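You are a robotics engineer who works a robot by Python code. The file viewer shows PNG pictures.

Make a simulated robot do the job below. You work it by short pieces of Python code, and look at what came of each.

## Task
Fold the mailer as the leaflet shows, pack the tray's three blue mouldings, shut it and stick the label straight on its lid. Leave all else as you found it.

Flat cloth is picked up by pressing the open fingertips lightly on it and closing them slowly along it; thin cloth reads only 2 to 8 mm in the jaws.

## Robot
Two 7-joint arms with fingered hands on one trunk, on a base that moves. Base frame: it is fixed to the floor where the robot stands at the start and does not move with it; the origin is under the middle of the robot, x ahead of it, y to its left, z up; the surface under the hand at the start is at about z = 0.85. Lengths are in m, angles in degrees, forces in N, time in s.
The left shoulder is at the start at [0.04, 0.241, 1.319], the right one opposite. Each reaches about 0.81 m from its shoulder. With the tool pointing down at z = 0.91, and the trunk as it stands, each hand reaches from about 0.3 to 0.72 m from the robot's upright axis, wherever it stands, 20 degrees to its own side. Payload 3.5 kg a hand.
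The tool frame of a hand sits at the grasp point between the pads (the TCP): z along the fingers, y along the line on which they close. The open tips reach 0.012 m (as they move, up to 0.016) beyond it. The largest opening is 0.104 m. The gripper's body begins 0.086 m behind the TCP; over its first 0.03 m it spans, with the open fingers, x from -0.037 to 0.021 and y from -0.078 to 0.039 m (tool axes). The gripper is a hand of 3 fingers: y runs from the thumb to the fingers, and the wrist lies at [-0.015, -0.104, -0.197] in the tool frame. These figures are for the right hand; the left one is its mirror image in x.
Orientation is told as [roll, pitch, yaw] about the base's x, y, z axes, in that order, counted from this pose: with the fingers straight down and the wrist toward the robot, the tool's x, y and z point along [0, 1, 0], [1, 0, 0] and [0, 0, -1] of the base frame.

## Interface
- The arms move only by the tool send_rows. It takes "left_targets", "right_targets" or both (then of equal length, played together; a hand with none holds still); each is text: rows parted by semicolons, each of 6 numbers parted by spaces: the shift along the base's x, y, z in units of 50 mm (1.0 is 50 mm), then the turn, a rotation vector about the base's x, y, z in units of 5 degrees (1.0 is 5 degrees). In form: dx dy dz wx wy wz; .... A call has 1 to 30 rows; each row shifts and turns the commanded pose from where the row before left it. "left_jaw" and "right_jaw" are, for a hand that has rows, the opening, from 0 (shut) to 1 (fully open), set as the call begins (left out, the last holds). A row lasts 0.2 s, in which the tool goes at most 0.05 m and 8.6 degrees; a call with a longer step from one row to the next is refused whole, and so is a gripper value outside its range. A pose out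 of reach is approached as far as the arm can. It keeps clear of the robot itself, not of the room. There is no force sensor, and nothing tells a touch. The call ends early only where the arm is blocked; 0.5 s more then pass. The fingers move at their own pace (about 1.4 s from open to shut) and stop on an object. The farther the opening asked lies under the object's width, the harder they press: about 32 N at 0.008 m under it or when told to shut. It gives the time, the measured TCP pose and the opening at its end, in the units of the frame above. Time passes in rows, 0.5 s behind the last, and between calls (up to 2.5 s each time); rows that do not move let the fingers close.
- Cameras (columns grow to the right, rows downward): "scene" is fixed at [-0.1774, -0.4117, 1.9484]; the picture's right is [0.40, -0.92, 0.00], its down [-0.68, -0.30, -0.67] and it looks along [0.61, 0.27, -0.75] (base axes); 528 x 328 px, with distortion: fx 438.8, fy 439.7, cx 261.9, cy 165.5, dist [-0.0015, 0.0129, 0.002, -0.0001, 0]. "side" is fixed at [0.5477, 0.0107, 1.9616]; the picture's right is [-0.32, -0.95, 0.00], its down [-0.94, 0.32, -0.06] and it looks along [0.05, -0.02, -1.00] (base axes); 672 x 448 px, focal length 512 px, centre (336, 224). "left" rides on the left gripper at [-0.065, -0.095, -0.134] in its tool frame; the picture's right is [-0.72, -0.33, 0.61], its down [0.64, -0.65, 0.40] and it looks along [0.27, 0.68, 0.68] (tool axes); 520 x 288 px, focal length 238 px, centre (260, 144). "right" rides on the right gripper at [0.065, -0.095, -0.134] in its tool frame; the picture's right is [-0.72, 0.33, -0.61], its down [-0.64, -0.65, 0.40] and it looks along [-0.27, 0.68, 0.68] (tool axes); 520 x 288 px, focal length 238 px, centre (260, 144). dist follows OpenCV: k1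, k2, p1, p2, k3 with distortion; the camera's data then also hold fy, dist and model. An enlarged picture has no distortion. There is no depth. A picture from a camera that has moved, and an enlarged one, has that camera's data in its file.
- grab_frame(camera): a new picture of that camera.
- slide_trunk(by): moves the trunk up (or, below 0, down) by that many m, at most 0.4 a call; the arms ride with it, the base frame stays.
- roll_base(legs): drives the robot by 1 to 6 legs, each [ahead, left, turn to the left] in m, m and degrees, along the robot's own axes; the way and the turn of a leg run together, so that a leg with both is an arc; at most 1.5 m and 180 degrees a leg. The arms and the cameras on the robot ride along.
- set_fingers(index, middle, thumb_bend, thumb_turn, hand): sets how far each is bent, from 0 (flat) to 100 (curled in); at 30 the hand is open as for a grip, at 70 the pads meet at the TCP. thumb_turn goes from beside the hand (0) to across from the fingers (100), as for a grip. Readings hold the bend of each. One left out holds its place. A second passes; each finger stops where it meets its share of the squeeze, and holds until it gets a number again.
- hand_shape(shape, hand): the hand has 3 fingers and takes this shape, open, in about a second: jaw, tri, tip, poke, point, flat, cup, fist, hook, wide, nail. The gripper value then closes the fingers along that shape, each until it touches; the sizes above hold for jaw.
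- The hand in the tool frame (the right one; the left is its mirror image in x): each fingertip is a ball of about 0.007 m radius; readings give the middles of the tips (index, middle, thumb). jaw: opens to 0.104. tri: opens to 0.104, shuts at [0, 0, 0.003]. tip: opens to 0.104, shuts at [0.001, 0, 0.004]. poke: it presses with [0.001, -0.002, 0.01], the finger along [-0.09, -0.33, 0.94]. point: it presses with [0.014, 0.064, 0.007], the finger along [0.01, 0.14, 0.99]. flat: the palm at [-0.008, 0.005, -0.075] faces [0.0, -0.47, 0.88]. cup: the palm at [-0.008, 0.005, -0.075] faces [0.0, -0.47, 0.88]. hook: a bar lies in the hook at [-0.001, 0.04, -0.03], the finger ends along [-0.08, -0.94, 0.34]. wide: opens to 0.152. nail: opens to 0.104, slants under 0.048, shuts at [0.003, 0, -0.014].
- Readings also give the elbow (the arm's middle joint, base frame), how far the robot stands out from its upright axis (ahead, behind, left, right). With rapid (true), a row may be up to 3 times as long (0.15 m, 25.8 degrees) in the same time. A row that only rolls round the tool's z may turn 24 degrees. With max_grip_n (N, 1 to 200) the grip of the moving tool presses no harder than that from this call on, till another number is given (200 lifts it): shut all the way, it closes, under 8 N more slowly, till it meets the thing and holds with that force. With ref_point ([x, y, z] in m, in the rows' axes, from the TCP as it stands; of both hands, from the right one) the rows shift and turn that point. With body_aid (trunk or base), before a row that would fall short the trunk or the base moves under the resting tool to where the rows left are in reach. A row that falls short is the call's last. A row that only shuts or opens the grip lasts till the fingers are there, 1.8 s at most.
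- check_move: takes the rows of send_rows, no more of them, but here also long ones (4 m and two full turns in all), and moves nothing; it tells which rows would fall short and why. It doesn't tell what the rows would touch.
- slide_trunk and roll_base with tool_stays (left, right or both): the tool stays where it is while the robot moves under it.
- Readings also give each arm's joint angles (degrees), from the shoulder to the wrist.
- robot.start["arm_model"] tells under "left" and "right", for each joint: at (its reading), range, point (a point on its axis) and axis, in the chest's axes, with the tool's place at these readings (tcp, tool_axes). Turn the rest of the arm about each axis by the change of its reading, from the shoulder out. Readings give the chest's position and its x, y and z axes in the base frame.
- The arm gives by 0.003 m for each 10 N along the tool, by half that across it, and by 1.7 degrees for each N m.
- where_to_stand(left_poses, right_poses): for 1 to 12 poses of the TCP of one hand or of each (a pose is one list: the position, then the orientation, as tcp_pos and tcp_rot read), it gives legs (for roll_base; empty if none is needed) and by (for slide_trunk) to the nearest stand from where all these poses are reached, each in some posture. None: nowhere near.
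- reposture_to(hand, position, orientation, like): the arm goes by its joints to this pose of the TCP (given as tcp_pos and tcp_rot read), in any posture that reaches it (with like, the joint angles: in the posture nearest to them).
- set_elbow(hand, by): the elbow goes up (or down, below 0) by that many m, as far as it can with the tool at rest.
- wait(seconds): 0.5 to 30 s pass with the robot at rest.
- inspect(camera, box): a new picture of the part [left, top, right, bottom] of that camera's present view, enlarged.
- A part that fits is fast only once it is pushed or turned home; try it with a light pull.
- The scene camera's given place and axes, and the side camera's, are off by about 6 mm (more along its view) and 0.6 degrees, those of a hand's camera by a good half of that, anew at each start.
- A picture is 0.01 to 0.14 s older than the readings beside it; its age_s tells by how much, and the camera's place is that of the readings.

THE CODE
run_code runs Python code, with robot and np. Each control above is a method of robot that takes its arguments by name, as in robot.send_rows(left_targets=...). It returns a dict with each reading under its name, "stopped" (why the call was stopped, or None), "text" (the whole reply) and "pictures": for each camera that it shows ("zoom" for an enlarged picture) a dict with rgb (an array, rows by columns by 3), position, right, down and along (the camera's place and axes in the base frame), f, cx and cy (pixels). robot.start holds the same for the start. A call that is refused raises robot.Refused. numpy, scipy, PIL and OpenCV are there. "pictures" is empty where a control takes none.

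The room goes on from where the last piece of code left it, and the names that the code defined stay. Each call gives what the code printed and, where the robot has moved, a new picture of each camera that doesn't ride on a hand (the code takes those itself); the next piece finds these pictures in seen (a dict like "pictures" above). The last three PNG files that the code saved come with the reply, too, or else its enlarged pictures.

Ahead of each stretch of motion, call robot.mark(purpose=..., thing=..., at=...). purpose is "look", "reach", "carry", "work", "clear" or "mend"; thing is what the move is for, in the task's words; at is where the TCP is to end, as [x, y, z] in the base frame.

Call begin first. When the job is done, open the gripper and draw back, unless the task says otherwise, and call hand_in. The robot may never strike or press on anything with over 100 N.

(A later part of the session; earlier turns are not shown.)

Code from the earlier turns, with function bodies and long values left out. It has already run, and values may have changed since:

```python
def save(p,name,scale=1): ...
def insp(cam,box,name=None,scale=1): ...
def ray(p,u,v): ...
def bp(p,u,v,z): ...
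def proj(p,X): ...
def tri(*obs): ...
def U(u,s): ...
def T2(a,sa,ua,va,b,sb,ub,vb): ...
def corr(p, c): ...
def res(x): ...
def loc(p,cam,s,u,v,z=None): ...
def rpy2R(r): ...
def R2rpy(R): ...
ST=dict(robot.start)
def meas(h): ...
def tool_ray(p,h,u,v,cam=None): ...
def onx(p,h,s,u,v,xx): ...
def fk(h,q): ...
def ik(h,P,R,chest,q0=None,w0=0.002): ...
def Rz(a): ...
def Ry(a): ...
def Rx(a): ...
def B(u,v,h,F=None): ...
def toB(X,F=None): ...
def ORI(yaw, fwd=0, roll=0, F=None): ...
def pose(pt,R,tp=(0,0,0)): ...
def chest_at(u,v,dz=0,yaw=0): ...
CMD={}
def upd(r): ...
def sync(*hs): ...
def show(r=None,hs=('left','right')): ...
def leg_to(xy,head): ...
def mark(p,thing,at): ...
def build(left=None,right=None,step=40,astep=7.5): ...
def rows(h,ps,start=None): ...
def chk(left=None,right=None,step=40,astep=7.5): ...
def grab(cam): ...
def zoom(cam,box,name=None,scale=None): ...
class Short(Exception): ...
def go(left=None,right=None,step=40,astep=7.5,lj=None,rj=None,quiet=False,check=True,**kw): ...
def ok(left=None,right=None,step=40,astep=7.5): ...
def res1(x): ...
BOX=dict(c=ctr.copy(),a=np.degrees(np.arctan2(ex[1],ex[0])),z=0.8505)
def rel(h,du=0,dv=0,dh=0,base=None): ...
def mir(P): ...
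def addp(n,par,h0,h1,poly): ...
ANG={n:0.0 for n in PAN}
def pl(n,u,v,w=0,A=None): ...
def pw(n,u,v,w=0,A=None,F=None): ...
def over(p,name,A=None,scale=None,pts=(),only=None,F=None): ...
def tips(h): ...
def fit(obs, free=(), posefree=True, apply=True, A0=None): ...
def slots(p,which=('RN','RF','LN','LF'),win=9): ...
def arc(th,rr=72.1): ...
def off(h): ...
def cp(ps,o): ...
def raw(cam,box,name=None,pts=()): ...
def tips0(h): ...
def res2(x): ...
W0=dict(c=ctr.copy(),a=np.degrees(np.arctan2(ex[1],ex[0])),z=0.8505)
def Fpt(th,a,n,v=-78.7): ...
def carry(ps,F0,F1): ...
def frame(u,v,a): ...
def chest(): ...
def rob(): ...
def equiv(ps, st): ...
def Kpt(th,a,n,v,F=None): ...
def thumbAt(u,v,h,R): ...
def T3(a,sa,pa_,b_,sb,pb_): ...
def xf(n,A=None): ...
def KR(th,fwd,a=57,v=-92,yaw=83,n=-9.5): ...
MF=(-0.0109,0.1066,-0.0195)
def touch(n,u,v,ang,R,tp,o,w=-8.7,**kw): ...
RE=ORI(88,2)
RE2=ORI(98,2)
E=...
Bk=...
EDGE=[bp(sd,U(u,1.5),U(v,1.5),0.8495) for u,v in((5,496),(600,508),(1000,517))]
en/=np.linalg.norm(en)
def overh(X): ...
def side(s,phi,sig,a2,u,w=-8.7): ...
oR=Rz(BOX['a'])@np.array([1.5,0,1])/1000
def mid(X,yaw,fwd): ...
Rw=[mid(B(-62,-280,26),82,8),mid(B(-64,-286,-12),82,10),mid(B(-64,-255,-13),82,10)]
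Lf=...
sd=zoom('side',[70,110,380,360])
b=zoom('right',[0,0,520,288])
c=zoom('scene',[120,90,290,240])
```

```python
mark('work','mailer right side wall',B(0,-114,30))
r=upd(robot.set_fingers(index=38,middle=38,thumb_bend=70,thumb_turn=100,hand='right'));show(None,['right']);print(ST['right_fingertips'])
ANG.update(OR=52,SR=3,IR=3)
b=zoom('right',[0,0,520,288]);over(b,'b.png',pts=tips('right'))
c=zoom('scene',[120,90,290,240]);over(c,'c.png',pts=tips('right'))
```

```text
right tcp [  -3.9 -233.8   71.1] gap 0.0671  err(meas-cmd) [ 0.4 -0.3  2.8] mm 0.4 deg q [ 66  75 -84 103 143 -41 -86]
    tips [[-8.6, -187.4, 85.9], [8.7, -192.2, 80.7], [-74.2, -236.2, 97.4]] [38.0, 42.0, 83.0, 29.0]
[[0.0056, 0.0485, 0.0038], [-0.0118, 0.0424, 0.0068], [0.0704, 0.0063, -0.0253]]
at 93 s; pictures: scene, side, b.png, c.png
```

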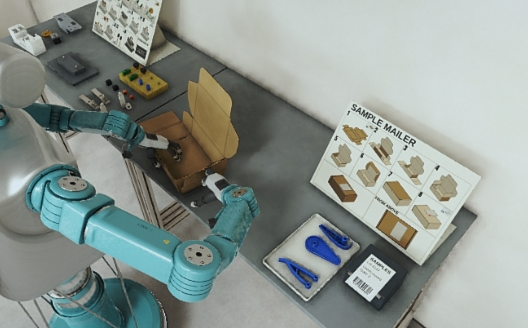

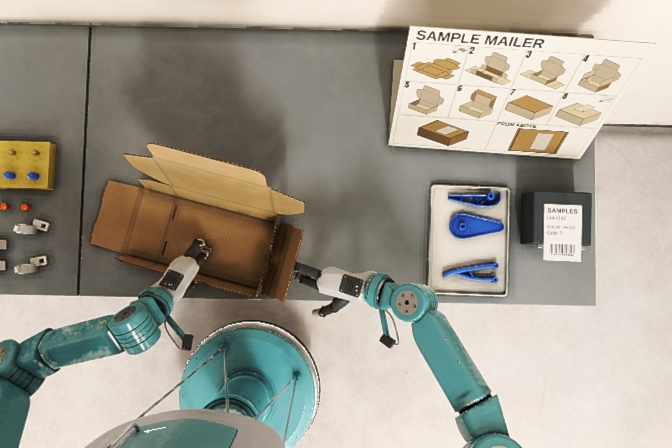

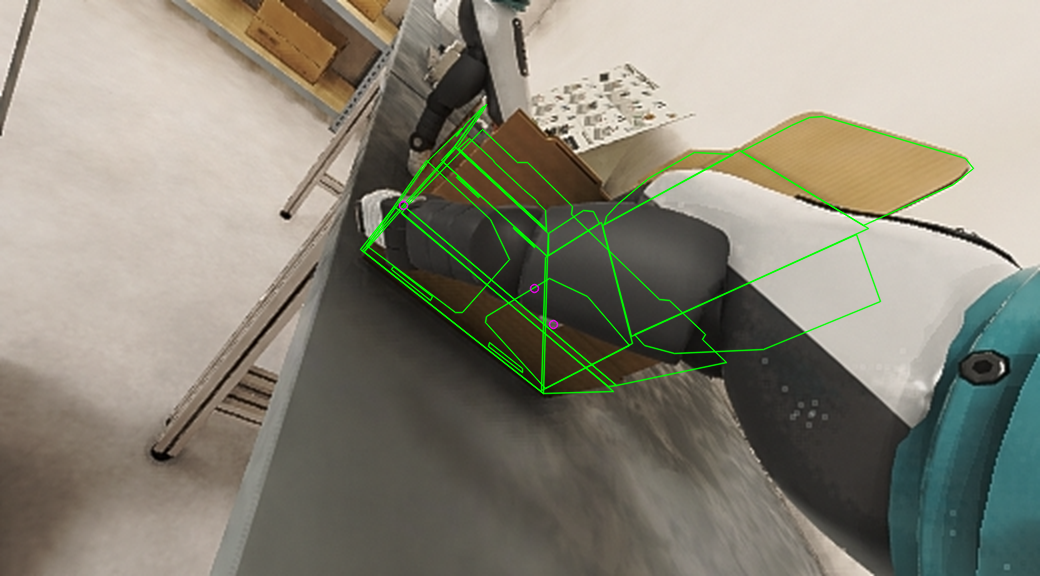

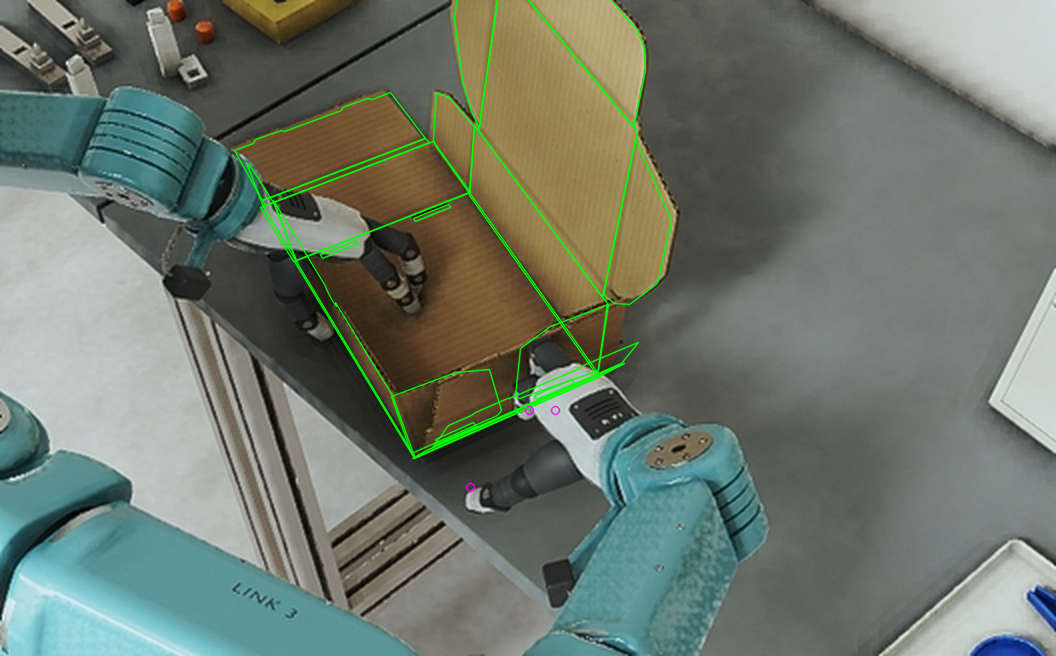

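```python
oR=off('right');IJ=(0.0056,0.0485,0.0038)
def idx(X,fwd,yaw=90): return cp(pose(X,ORI(yaw,fwd),IJ),oR)
Rw=[idx(side(-1,68,12,42,-6,-12),24),idx(side(-1,82,20,42,-6,-10),23),idx(side(-1,91,38,42,-6),21)]
print([np.round(toB(p_[0]+p_[1]@IJ)) for p_ in Rw])
r=go(None,Rw,step=16);print(ST['right_fingertips'])
ANG.update(OR=90,SR=22,IR=22)
b=zoom('left',[200,0,520,180]);over(b,'b.png',pts=tips('right'))
c=zoom('scene',[120,90,290,240]);over(c,'c.png',pts=tips('right'))
sd=zoom('side',[70,110,380,360]);over(sd,'s.png',pts=tips('right'))
```

```text
[array([  -7., -166.,  112.]), array([  -7., -128.,  121.]), array([ -7., -94., 116.])]
right tcp [   0.4 -140.4  104.8] gap 0.0735  err(meas-cmd) [1.5 0.4 2.7] mm 0.4 deg q [ 80  65 -91 107 130 -34 -64]
    tips [[-4.9, -93.1, 117.8], [11.1, -94.4, 118.3], [-67.9, -155.0, 116.7]] [37.0, 38.0, 75.0, 32.0]
[[0.0052, 0.0488, 0.0052], [-0.0108, 0.0477, 0.0042], [0.0683, -0.0091, -0.0165]]
at 95 s; pictures: scene, side, b.png, c.png, s.png
```

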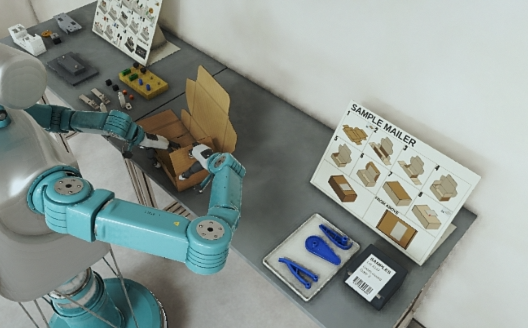

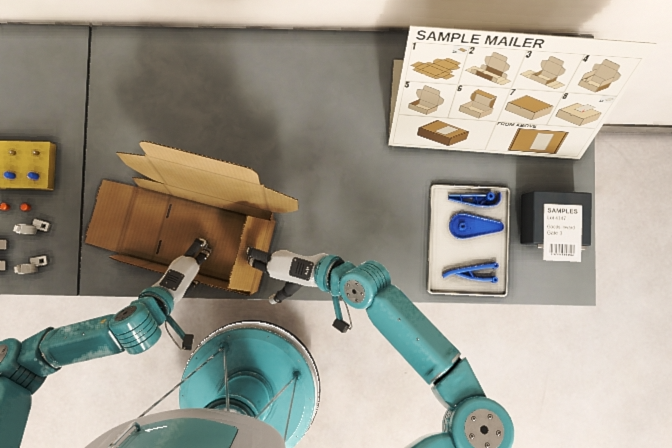

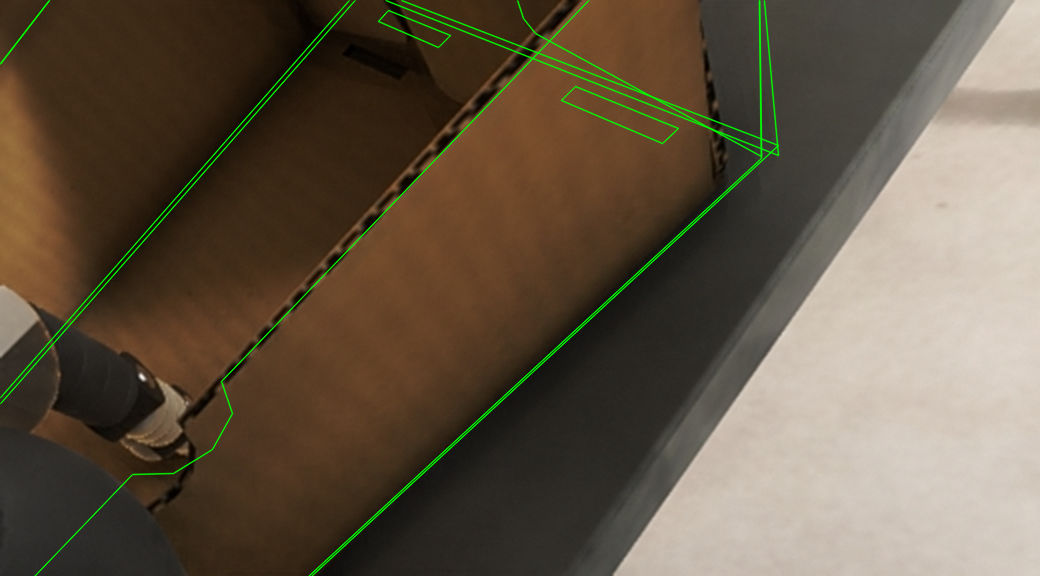

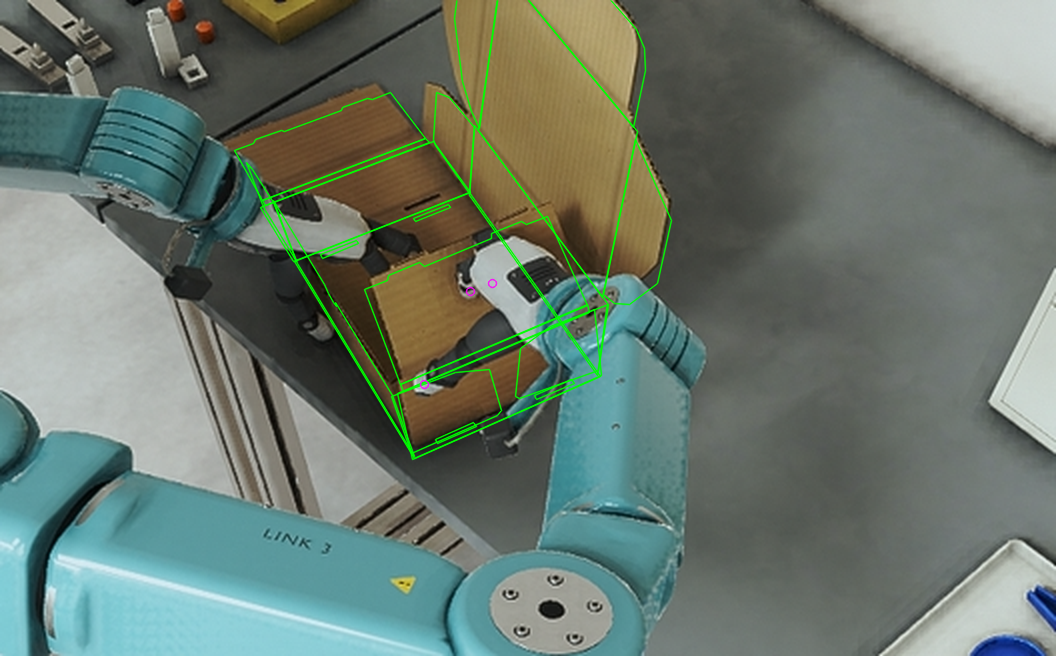

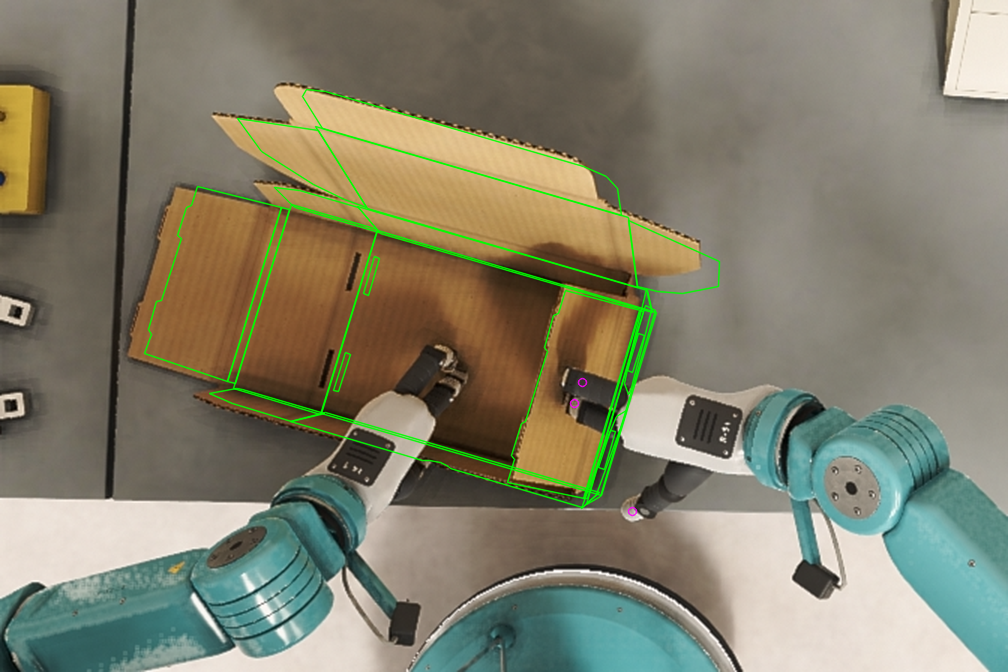

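```python
r=upd(robot.set_fingers(thumb_bend=70,thumb_turn=100,hand='right'));show();print(ST['right_fingertips'])
sd=zoom('side',[70,110,380,360])
fit([(sd,1.5,354,272,'base',40.4,111.2),(sd,1.5,328,368,'base',-40.4,111.2),(sd,1.5,176,187,'IL',70.7,267.7),(sd,1.5,128,358,'IL',-70.7,267.7),(sd,1.5,212,114,'DL',269,170,0),(sd,1.5,253,182,'KeL',131.3,186.4,0),(sd,1.5,192,395,'FeL',-131.3,186.4,0)],free=('K','lid','F'))
over(sd,'s.png',pts=tips('right'))
c=zoom('scene',[120,90,290,240]);over(c,'c.png',pts=tips('right'))
```

```text
left tcp [-77.2  28.5  15. ] gap 0.0556  err(meas-cmd) [-1.1 -3.1  4.5] mm 0.9 deg q [ 45  20 -64 114  18 -89  50]
    tips [[-16.1, 18.4, 9.3], [-17.8, 30.8, 9.6], [-85.9, 26.4, 11.8]] [28.0, 30.0, 70.0, 100.0]
right tcp [   0.3 -140.4  104.9] gap 0.0696  err(meas-cmd) [1.4 0.3 2.8] mm 0.4 deg q [ 80  65 -91 107 130 -34 -64]
    tips [[-6.2, -94.7, 118.6], [11.4, -93.3, 117.9], [-64.0, -155.0, 114.3]] [39.0, 38.0, 75.0, 34.0]
[[0.0063, 0.0476, 0.0039], [-0.0113, 0.0486, 0.005], [0.0644, -0.0099, -0.014]]
pose [-35.2 -26.4] -14.58 {'K': 77.5, 'lid': -1.4, 'F': 85.2} res mm [-0.7 -0.3 -1.2  0.5  0.3  0.4  0.6 -0.9 -0.4 -0.2  0.4  0.1  1.2  0.3]
at 97 s; pictures: scene, side, s.png, c.png
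```

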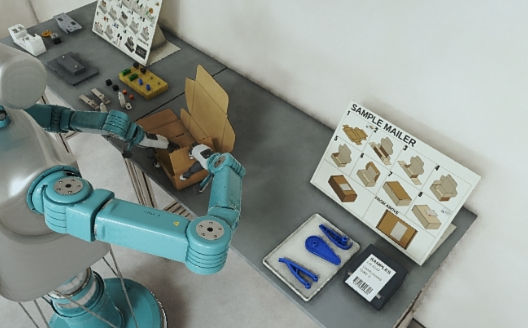

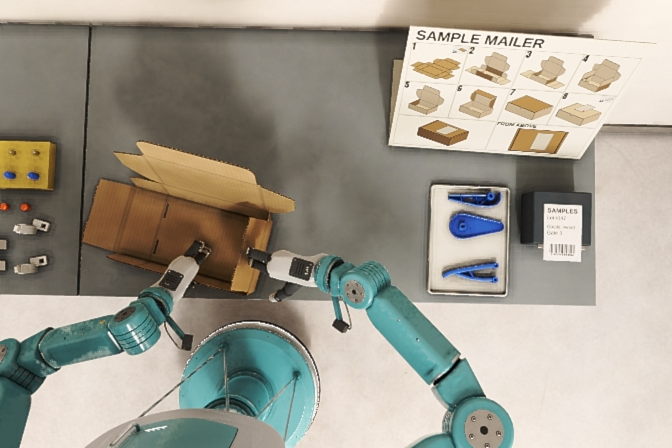

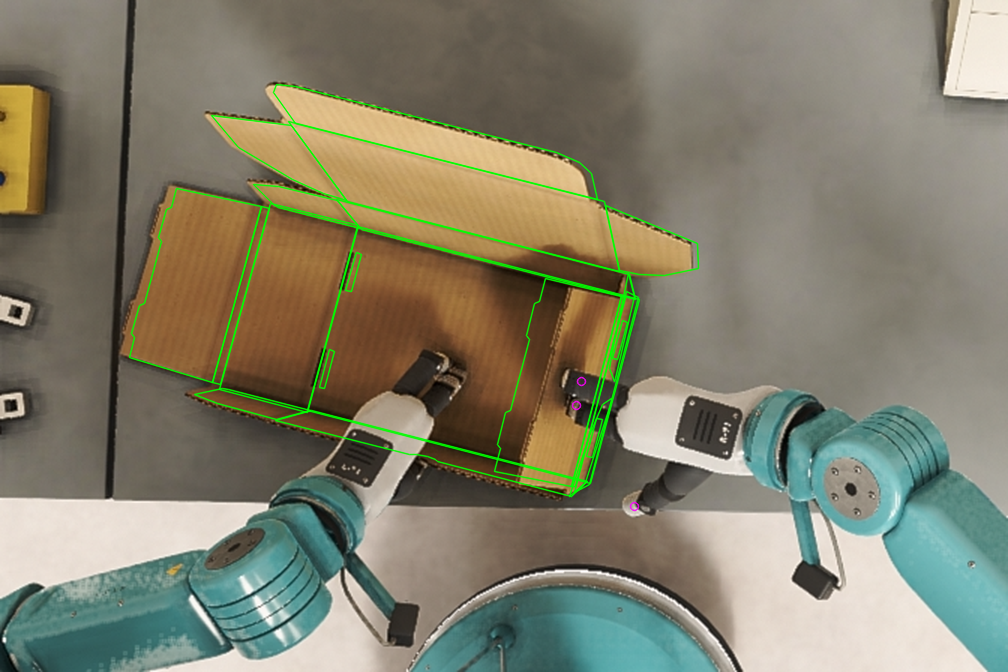

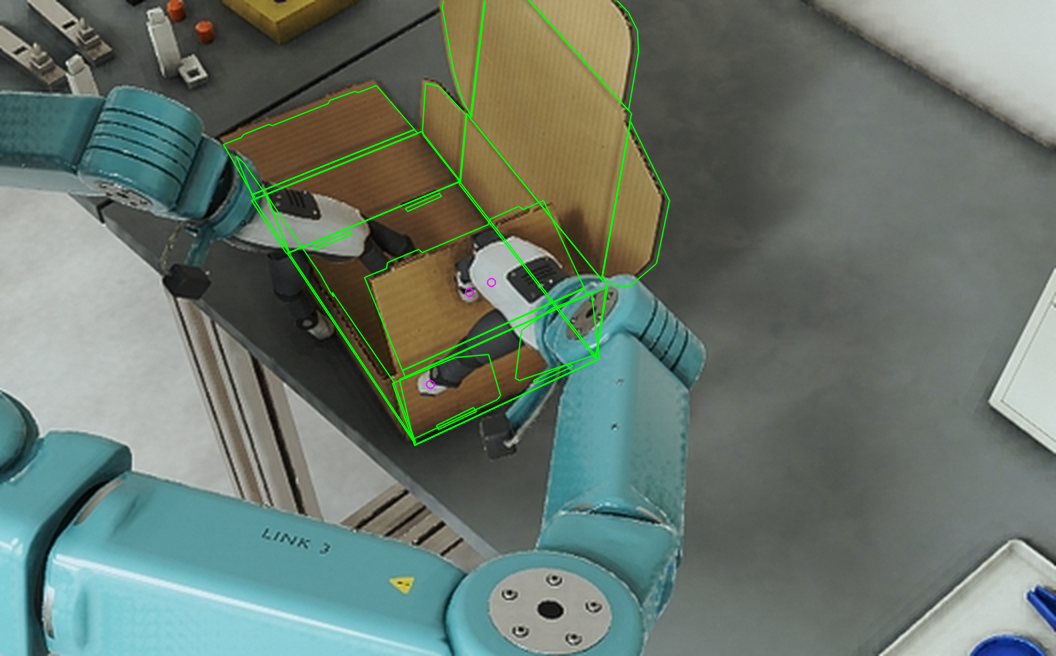

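```python
r=go([rel('left',0,0,-3)])
r=upd(robot.hand_shape(shape='jaw',hand='right'));show();print(ST['right_fingertips'])
sd=zoom('side',[70,110,380,360]);over(sd,'s.png',pts=tips('right'))
c=zoom('scene',[120,90,290,240]);over(c,'c.png',pts=tips('right'))
```

```text
left tcp [-79.6  19.8  17.1] gap 0.0548  err(meas-cmd) [-1.7 -0.7  9.6] mm 1.9 deg q [ 44  20 -64 115  17 -88  50]
    tips [[-18.8, 7.4, 12.6], [-13.5, 27.4, 11.0], [-87.6, 18.2, 14.8]] [28.0, 26.0, 71.0, 100.0]
left tcp [-78.6  14.4  17.6] gap 0.0544  err(meas-cmd) [-0.7 -6.2 10.1] mm 2.1 deg q [ 44  20 -64 115  17 -88  50]
    tips [[-19.0, 1.5, 13.5], [-16.0, 24.4, 10.4], [-86.6, 12.8, 15.3]] [28.0, 28.0, 71.0, 100.0]
right tcp [  -7.3 -155.1  105.4] gap 0.1013  err(meas-cmd) [ 1.3 -0.9  3.3] mm 0.3 deg q [ 80  64 -91 107 130 -34 -64]
    tips [[-11.6, -99.8, 124.2], [5.4, -99.9, 122.6], [-11.1, -207.6, 82.4]] [31.0, 31.0, 31.0, 96.0]
[[0.006, 0.0583, 0.0025], [-0.011, 0.058, 0.0042], [0.0022, -0.0573, 0.0023]]
at 99 s; pictures: scene, side, s.png, c.png
```

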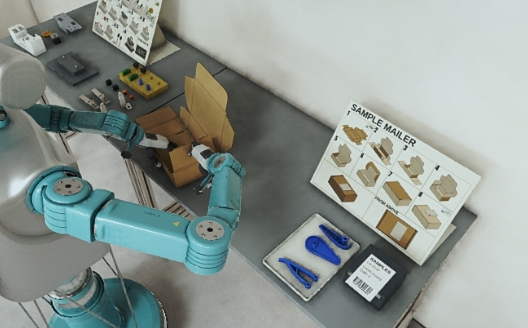

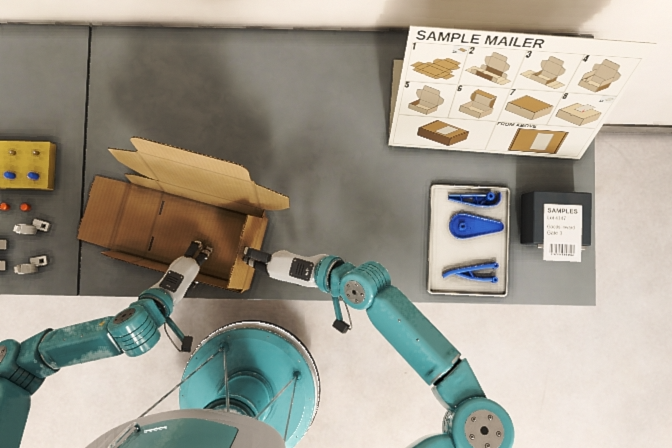

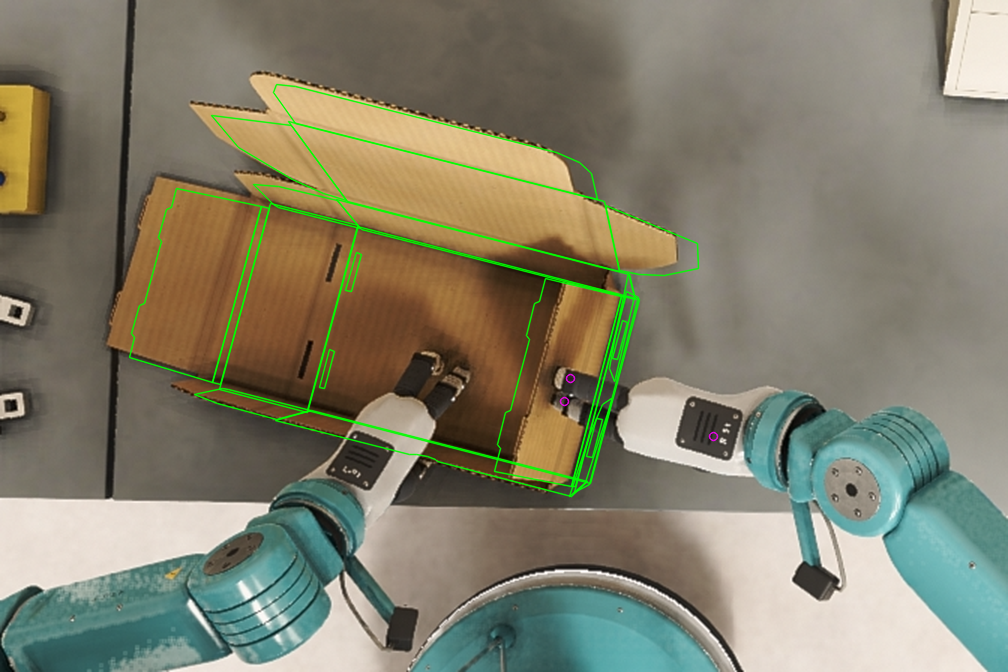

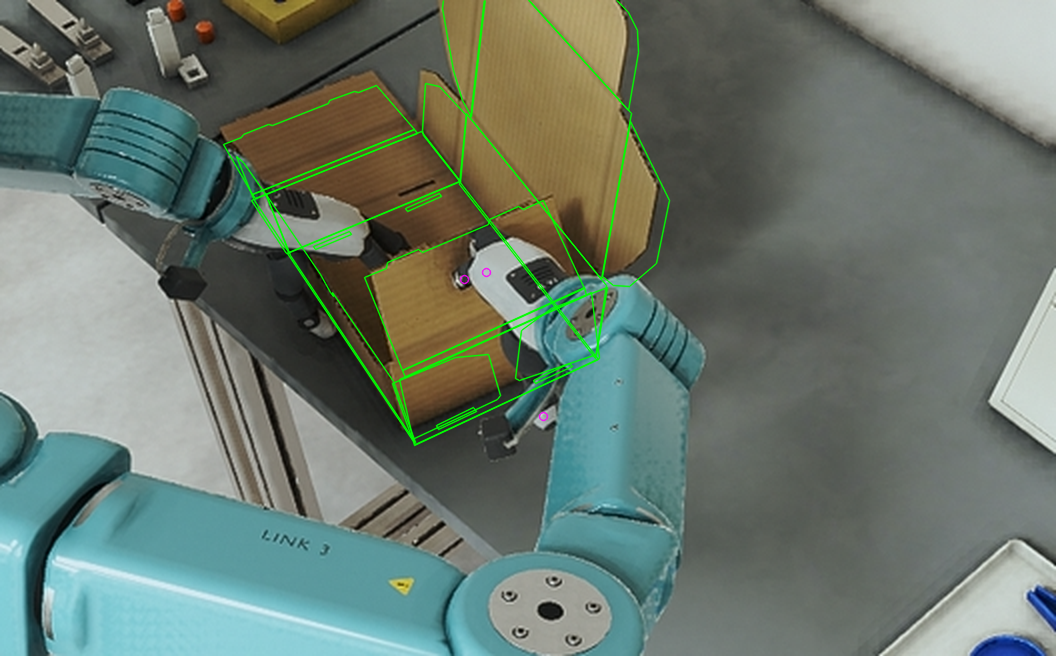

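```python
sd=zoom('side',[70,110,380,360],'s.png')
fit([(sd,1.5,333,263,'base',40.4,111.2),(sd,1.5,306,360,'base',-40.4,111.2),(sd,1.5,158,177,'IL',70.7,267.7),(sd,1.5,107,345,'IL',-70.7,267.7),(sd,1.5,189,101,'DL',269,170,0),(sd,1.5,234,172,'KeL',131.3,186.4,0),(sd,1.5,170,386,'FeL',-131.3,186.4,0),(sd,1.5,566,284,'IR',70.7,-267.7,0),(sd,1.5,510,475,'IR',-70.7,-267.7,0),(c,2,374,275,'IR',-70.7,-267.7,0),(c,2,551,198,'IR',70.7,-267.7,0)],free=('K','lid','F','OR','IR'))
show()
b=zoom('right',[0,0,520,288]);over(b,'b.png',pts=tips('right'))
```

```text
pose [-29.   -9.4] -15.22 {'K': 77.3, 'lid': -1.5, 'F': 83.8, 'OR': 82.0, 'IR': 8.1} res mm [ 0.  -0.3 -0.5 -0.5 -0.5 -0.2  0.6  0.4  0.4  0.2 -0.3 -0.1  0.4  0.1 -0.7 -1.6  0.6  1.4 -2.   0.1  1.5  0.5]
left tcp [-80.3  -4.5  17.6] gap 0.0544  err(meas-cmd) [-0.6 -6.2 10.1] mm 2.1 deg q [ 44  20 -64 115  17 -88  50]
    tips [[-20.6, -16.8, 13.5], [-17.8, 6.2, 10.4], [-88.3, -6.2, 15.3]] [28.0, 28.0, 71.0, 100.0]
right tcp [  -7.1 -173.3  105.4] gap 0.1013  err(meas-cmd) [ 1.3 -0.9  3.3] mm 0.3 deg q [ 80  64 -91 107 130 -34 -64]
    tips [[-12.0, -117.9, 124.2], [5.0, -117.9, 122.6], [-10.3, -225.8, 82.4]] [31.0, 31.0, 31.0, 96.0]
at 99 s; pictures: s.png, b.png
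```

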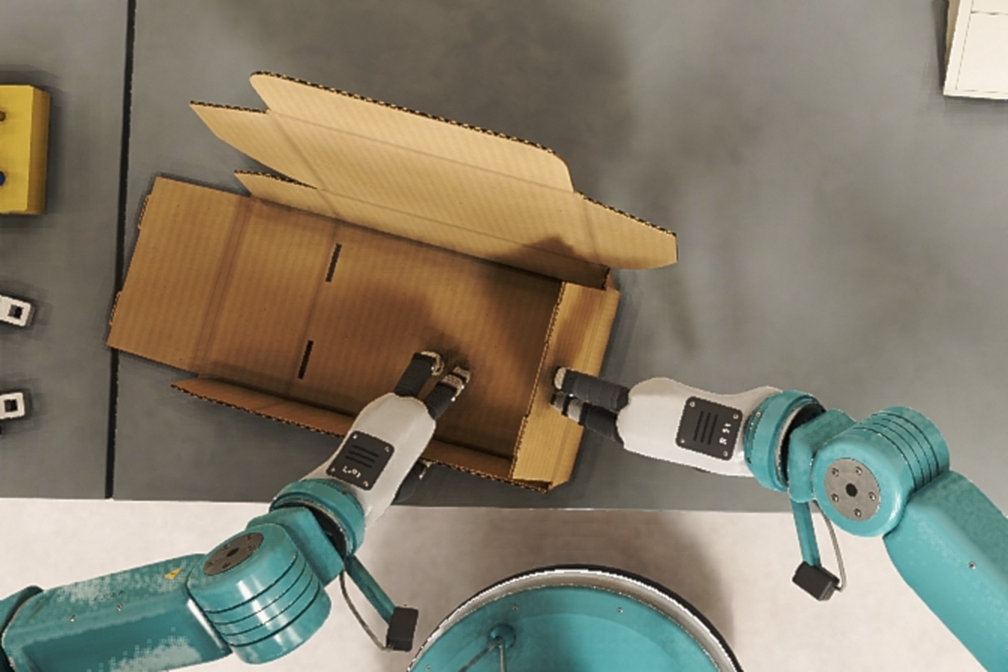

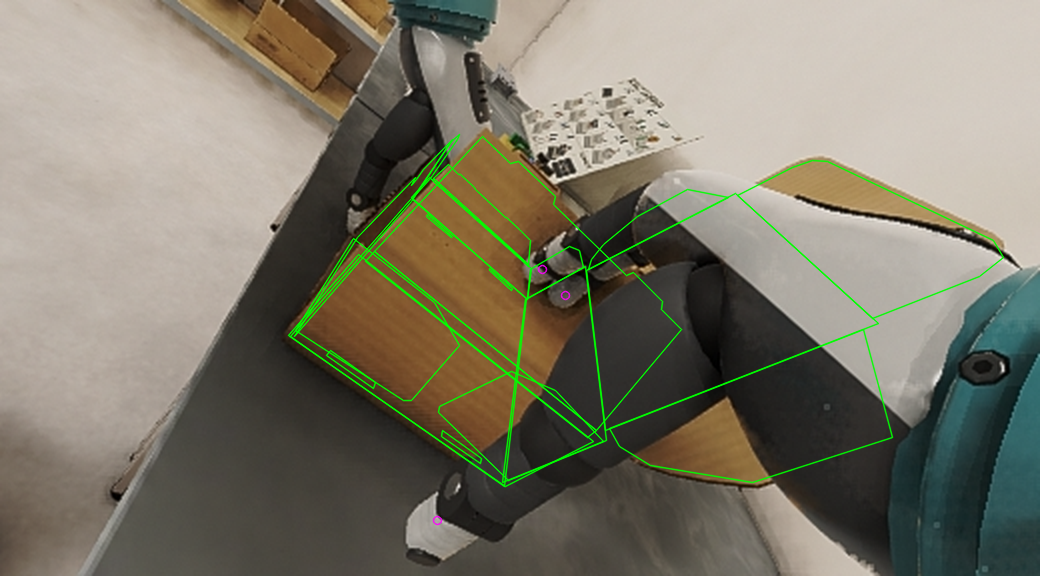

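```python
oR=off('right')
def idy(X,fwd,y,yaw=90): return cp(pose(X,ORI(yaw,fwd),(0.006,y/1000,0.0035)),oR)
dv=lambda d: Rz(BOX['a'])@np.array([0,d,0])/1000
Rw=[idy(side(-1,87,32,47,-10)+dv(0),21,54),idy(side(-1,90,38,46,-9)+dv(1),20,46),idy(side(-1,91,48,45,-8)+dv(2),20,39),idy(side(-1,91,58,44,-7)+dv(3),19,31),idy(side(-1,91,68,43,-6)+dv(4),19,28.5),idy(side(-1,91,78,42,-6)+dv(4),19,28.5)]
print([np.round(toB(p_[0])) for p_ in Rw]);print(ok(None,Rw))
mark('work','mailer right side wall',Rw[-1][0])
r=go(None,Rw,step=25,rj=0.41);print(ST['right_fingertips'])
ANG.update(OR=91,SR=39,IR=39)
sd=zoom('side',[70,110,380,360]);over(sd,'s.png',pts=tips('right'))
b=zoom('right',[0,0,520,288]);over(b,'b.png',pts=tips('right'))
c=zoom('scene',[120,90,290,240]);over(c,'c.png',pts=tips('right'))
```

```text
[array([  -6., -156.,  107.]), array([  -5., -137.,  106.]), array([  -4., -120.,  103.]), array([  -3., -106.,  100.]), array([ -2., -99.,  94.]), array([ -2., -96.,  87.])]
['every row is in reach']
right tcp [ -0.4 -96.3  90.1] gap 0.0398  err(meas-cmd) [ 1.2 -0.5  3.4] mm 0.6 deg q [ 84  50 -96 101 122 -29 -53]
    tips [[-5.8, -70.5, 94.5], [11.0, -68.8, 95.6], [0.4, -121.8, 78.5]] [56.0, 54.0, 55.0, 100.0]
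[[0.0053, 0.0258, 0.0044], [-0.0115, 0.0277, 0.0039], [-0.0007, -0.0279, 0.0025]]
at 100 s; pictures: scene, side, s.png, b.png, c.png
```

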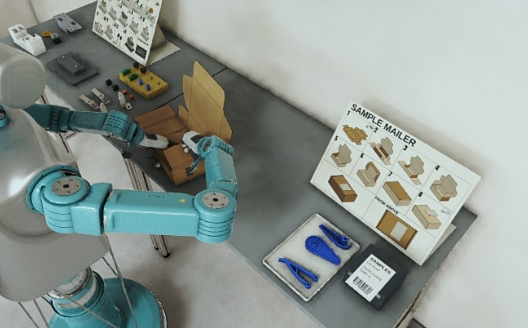

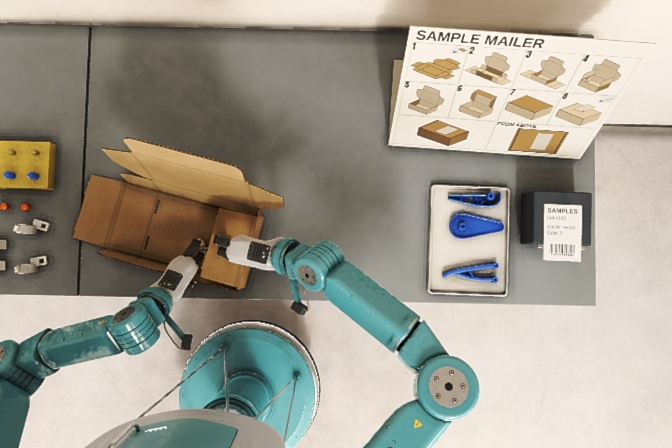

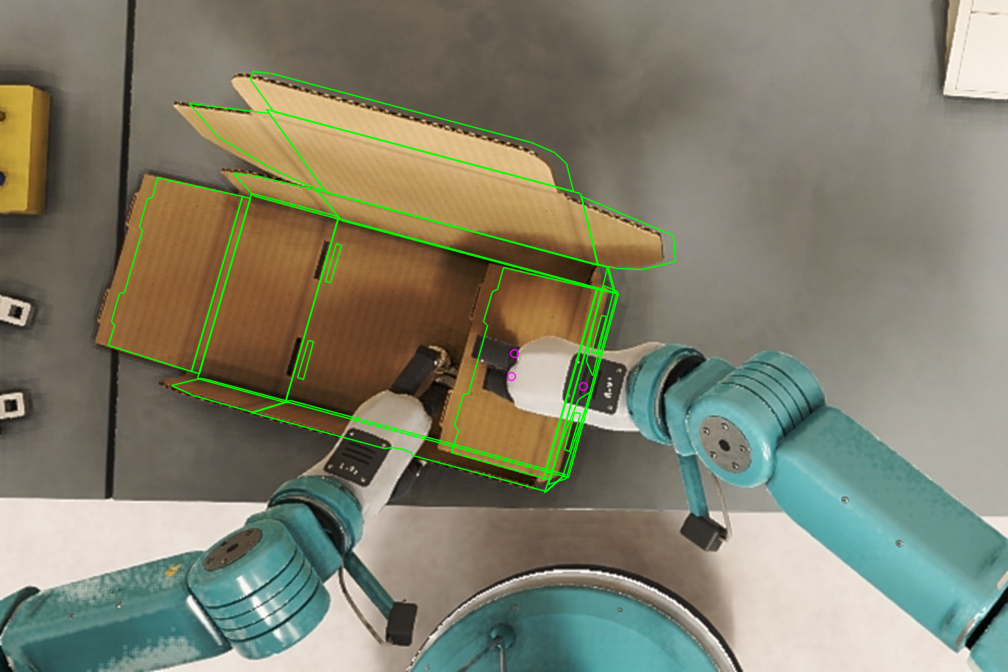

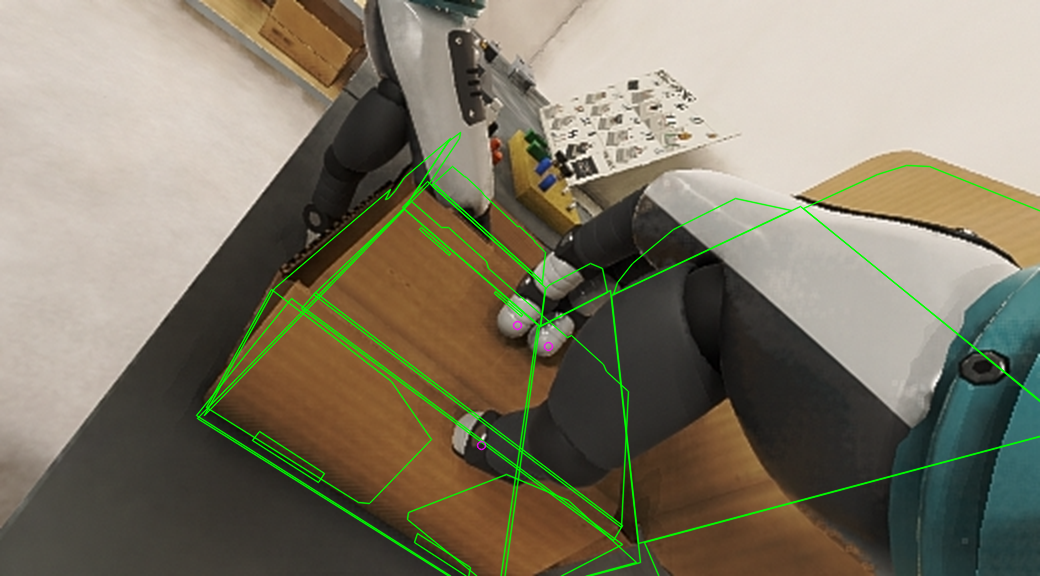

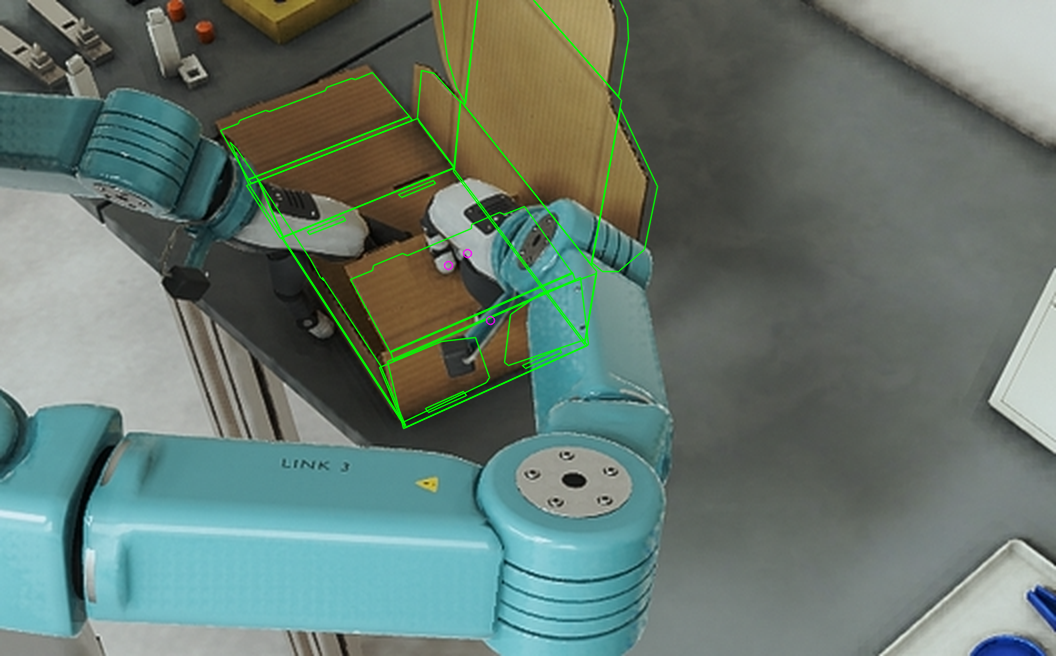

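```python
fit([(sd,1.5,322,261,'base',40.4,111.2),(sd,1.5,295,357,'base',-40.4,111.2),(sd,1.5,146,174,'IL',70.7,267.7),(sd,1.5,96,343,'IL',-70.7,267.7),(sd,1.5,174,103,'DL',269,170,0),(sd,1.5,222,170,'KeL',131.3,186.4,0),(sd,1.5,160,384,'FeL',-131.3,186.4,0),(sd,1.5,490,264,'IR',70.7,-267.7,0),(sd,1.5,439,449,'IR',-70.7,-267.7,0),(c,2,345,268,'IR',-70.7,-267.7,0),(sd,1.5,600,285,'OR',77.5,-190.8,0),(sd,1.5,543,481,'OR',-77.5,-190.8,0)],free=('K','lid','F','OR','IR'))
show()
oR=off('right')-np.array([0,0,0.001]);TJ=(-0.0005,-0.028,0.0025)
def thb(v,h,fwd,u=0,yaw=90): return cp(pose(B(u,v,h),ORI(yaw,fwd),TJ),oR)
Rw=[thb(-127.5,68,18),thb(-126.8,54,13),thb(-126.5,41,7),thb(-126.5,30,2)]
lh=CMD['left']
Lw=[rel('left',-1,14,11,lh),rel('left',-2,30,16,lh),rel('left',-2,44,24,lh),rel('left',-2,54,34,lh)]
print(ok(Lw,Rw))
r=go(Lw,Rw,step=12);print(ST['right_fingertips'])
ANG.update(OR=90,SR=73,IR=73)
sd=zoom('side',[70,110,380,360]);over(sd,'s.png',pts=tips('right'))
b=zoom('right',[0,0,520,288]);over(b,'b.png',pts=tips('right'))
a=zoom('left',[200,0,520,200]);over(a,'a.png',pts=tips('right'))
```

```text
pose [-26.8  -0.6] -15.15 {'K': 77.9, 'lid': -0.7, 'F': 83.7, 'OR': 89.6, 'IR': 36.5} res mm [ 0.1 -0.7 -0.4 -0.1  0.4  0.4  0.8  0.1  0.3  0.1 -0.1 -0.  -0.6 -0.1  2.8  0.3  2.1  0.9  0.5  0.3 -3.7 -1.6 -2.1  1. ]
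left tcp [-80.3  -8.7  12.9] gap 0.0535  err(meas-cmd) [-0.8 -1.4  5.4] mm 1.3 deg q [ 44  20 -64 114  17 -88  50]
    tips [[-21.1, -22.1, 8.4], [-15.6, -7.7, 9.7], [-88.3, -10.4, 10.7]] [29.0, 27.0, 71.0, 100.0]
right tcp [  -0.3 -105.3   90.1] gap 0.0398  err(meas-cmd) [ 1.2 -0.5  3.4] mm 0.6 deg q [ 84  50 -96 101 122 -29 -53]
    tips [[-5.7, -79.5, 94.5], [11.1, -77.8, 95.6], [0.5, -130.7, 78.5]] [56.0, 54.0, 55.0, 100.0]
['every row is in reach']
left tcp [-82.5  44.2  43.5] gap 0.0555  err(meas-cmd) [-1.  -2.5  2. ] mm 0.3 deg q [ 47  28 -58 119  27 -89  47]
    tips [[-21.9, 30.3, 38.3], [-20.4, 49.8, 35.2], [-90.5, 42.5, 41.4]] [28.0, 28.0, 71.0, 100.0]
right tcp [  1.3 -89.3  56. ] gap 0.0502  err(meas-cmd) [ 3.   8.9 24.9] mm 3.6 deg q [  95   39 -111   97  108  -29  -33]
    tips [[-5.3, -59.5, 55.8], [12.9, -58.0, 57.5], [1.4, -122.0, 50.0]] [53.0, 53.0, 51.0, 100.0]
[[0.0066, 0.0296, 0.003], [-0.0116, 0.0313, 0.0016], [-0.0001, -0.0332, 0.0028]]
at 103 s; pictures: scene, side, s.png, b.png, a.png
```

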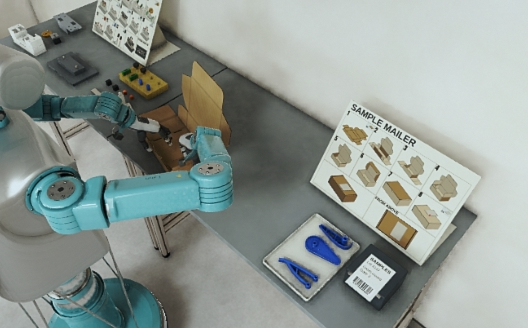

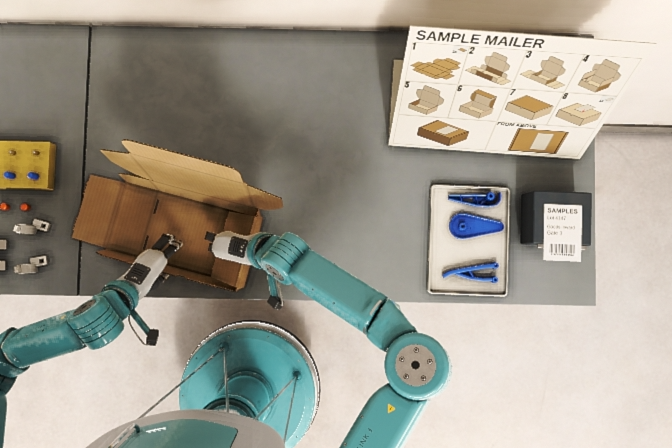

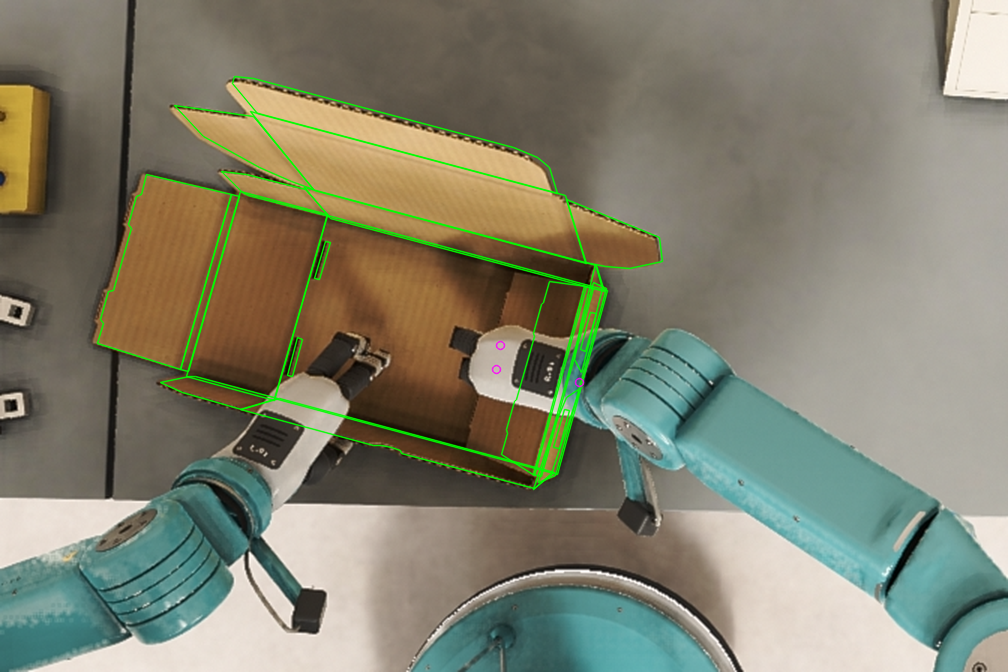

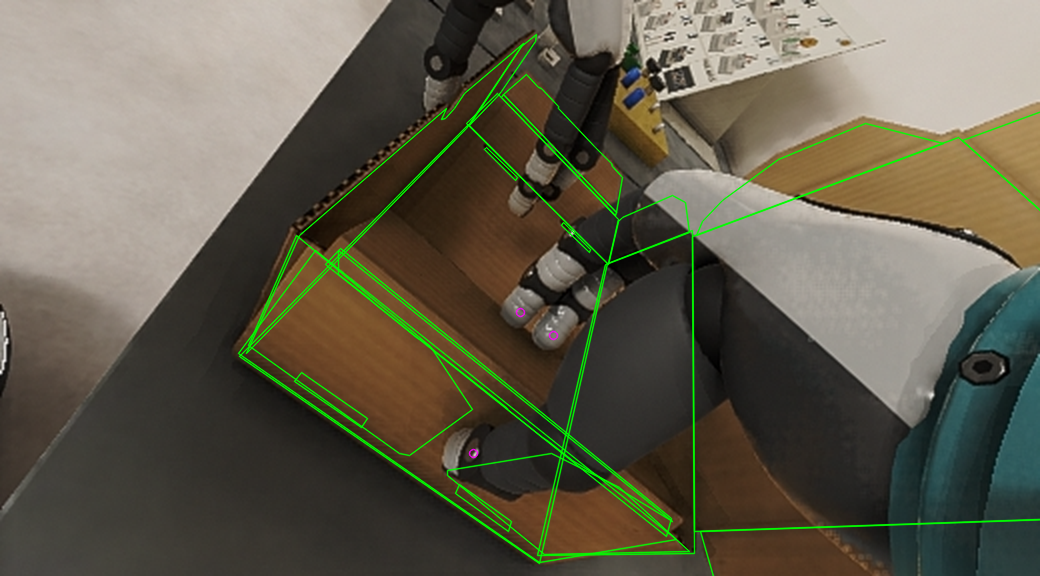

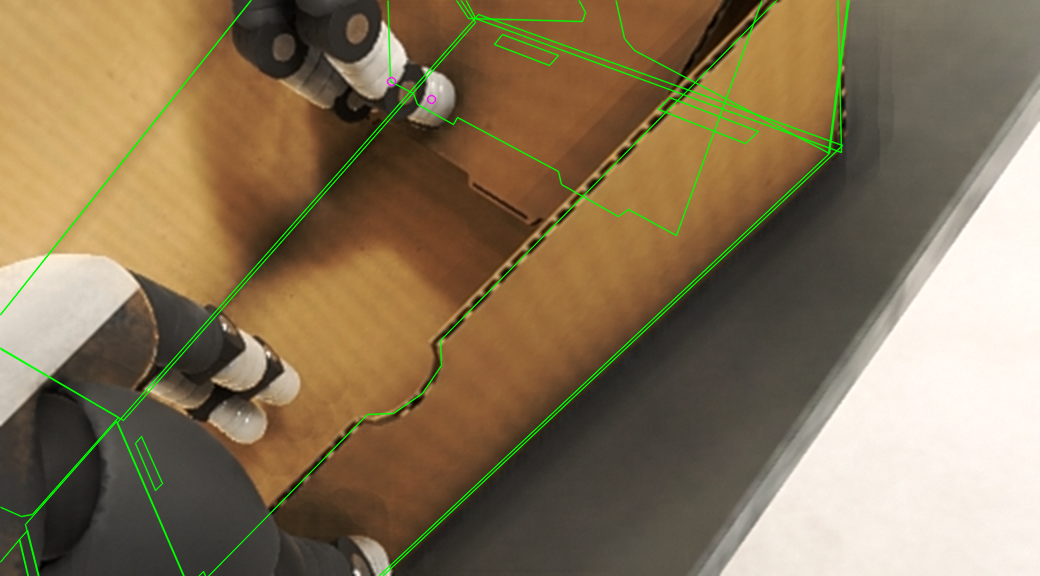

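```python
print(r['text'])
ANG.update(OR=90,SR=60,IR=60)
b=zoom('right',[110,90,370,288],'b.png')
sd=zoom('side',[190,205,280,300],'s.png')
a=zoom('left',[250,0,470,110],'a.png')
```

```text
t: 103.0
left_tcp_pos: [0.6217, 0.3582, 0.894]
left_tcp_rot: [0.1, 3.8, -39.2]
left_finger_gap: 0.0555
left_shape: fingers
left_bend: [28.0, 28.0, 71.0, 100.0]
left_fingertips: [[-0.0077, 0.0619, 0.0011], [0.0118, 0.0616, 0.0042], [-0.0025, -0.0077, 0.0026]]
left_joint angles: [46.8, 28.2, -58.3, 119.4, 26.9, -89.2, 46.9]
left_elbow: [0.5416, 0.6912, 1.0139]
right_tcp_pos: [0.618, 0.2007, 0.9065]
right_tcp_rot: [-0.6, -5.5, 56.5]
right_finger_gap: 0.0502
right_shape: jaw
right_bend: [53.0, 53.0, 51.0, 100.0]
right_fingertips: [[0.0066, 0.0296, 0.003], [-0.0116, 0.0313, 0.0016], [-0.0001, -0.0332, 0.0028]]
right_joint angles: [94.6, 38.9, -110.8, 97.0, 107.9, -28.8, -32.6]
right_elbow: [0.3456, -0.0572, 1.1973]
left joints allow a turn about the tool's z of: [210.0, -40.0]
right joints allow a turn about the tool's z of: [0.0, -140.0]
trunk travel left (down, up): [-0.314, 0.44]
robot x, y, heading: [0.1878, 0.4381, -19.1]
stands out: [0.527, 0.24, 0.432, 0.482]
chest position: [0.2228, 0.4225, 1.2189]
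chest axes: [[0.9381, -0.3269, -0.1144], [0.329, 0.9443, -0.0001], [0.1081, -0.0376, 0.9934]]
at 103 s; pictures: b.png, s.png, a.png
```

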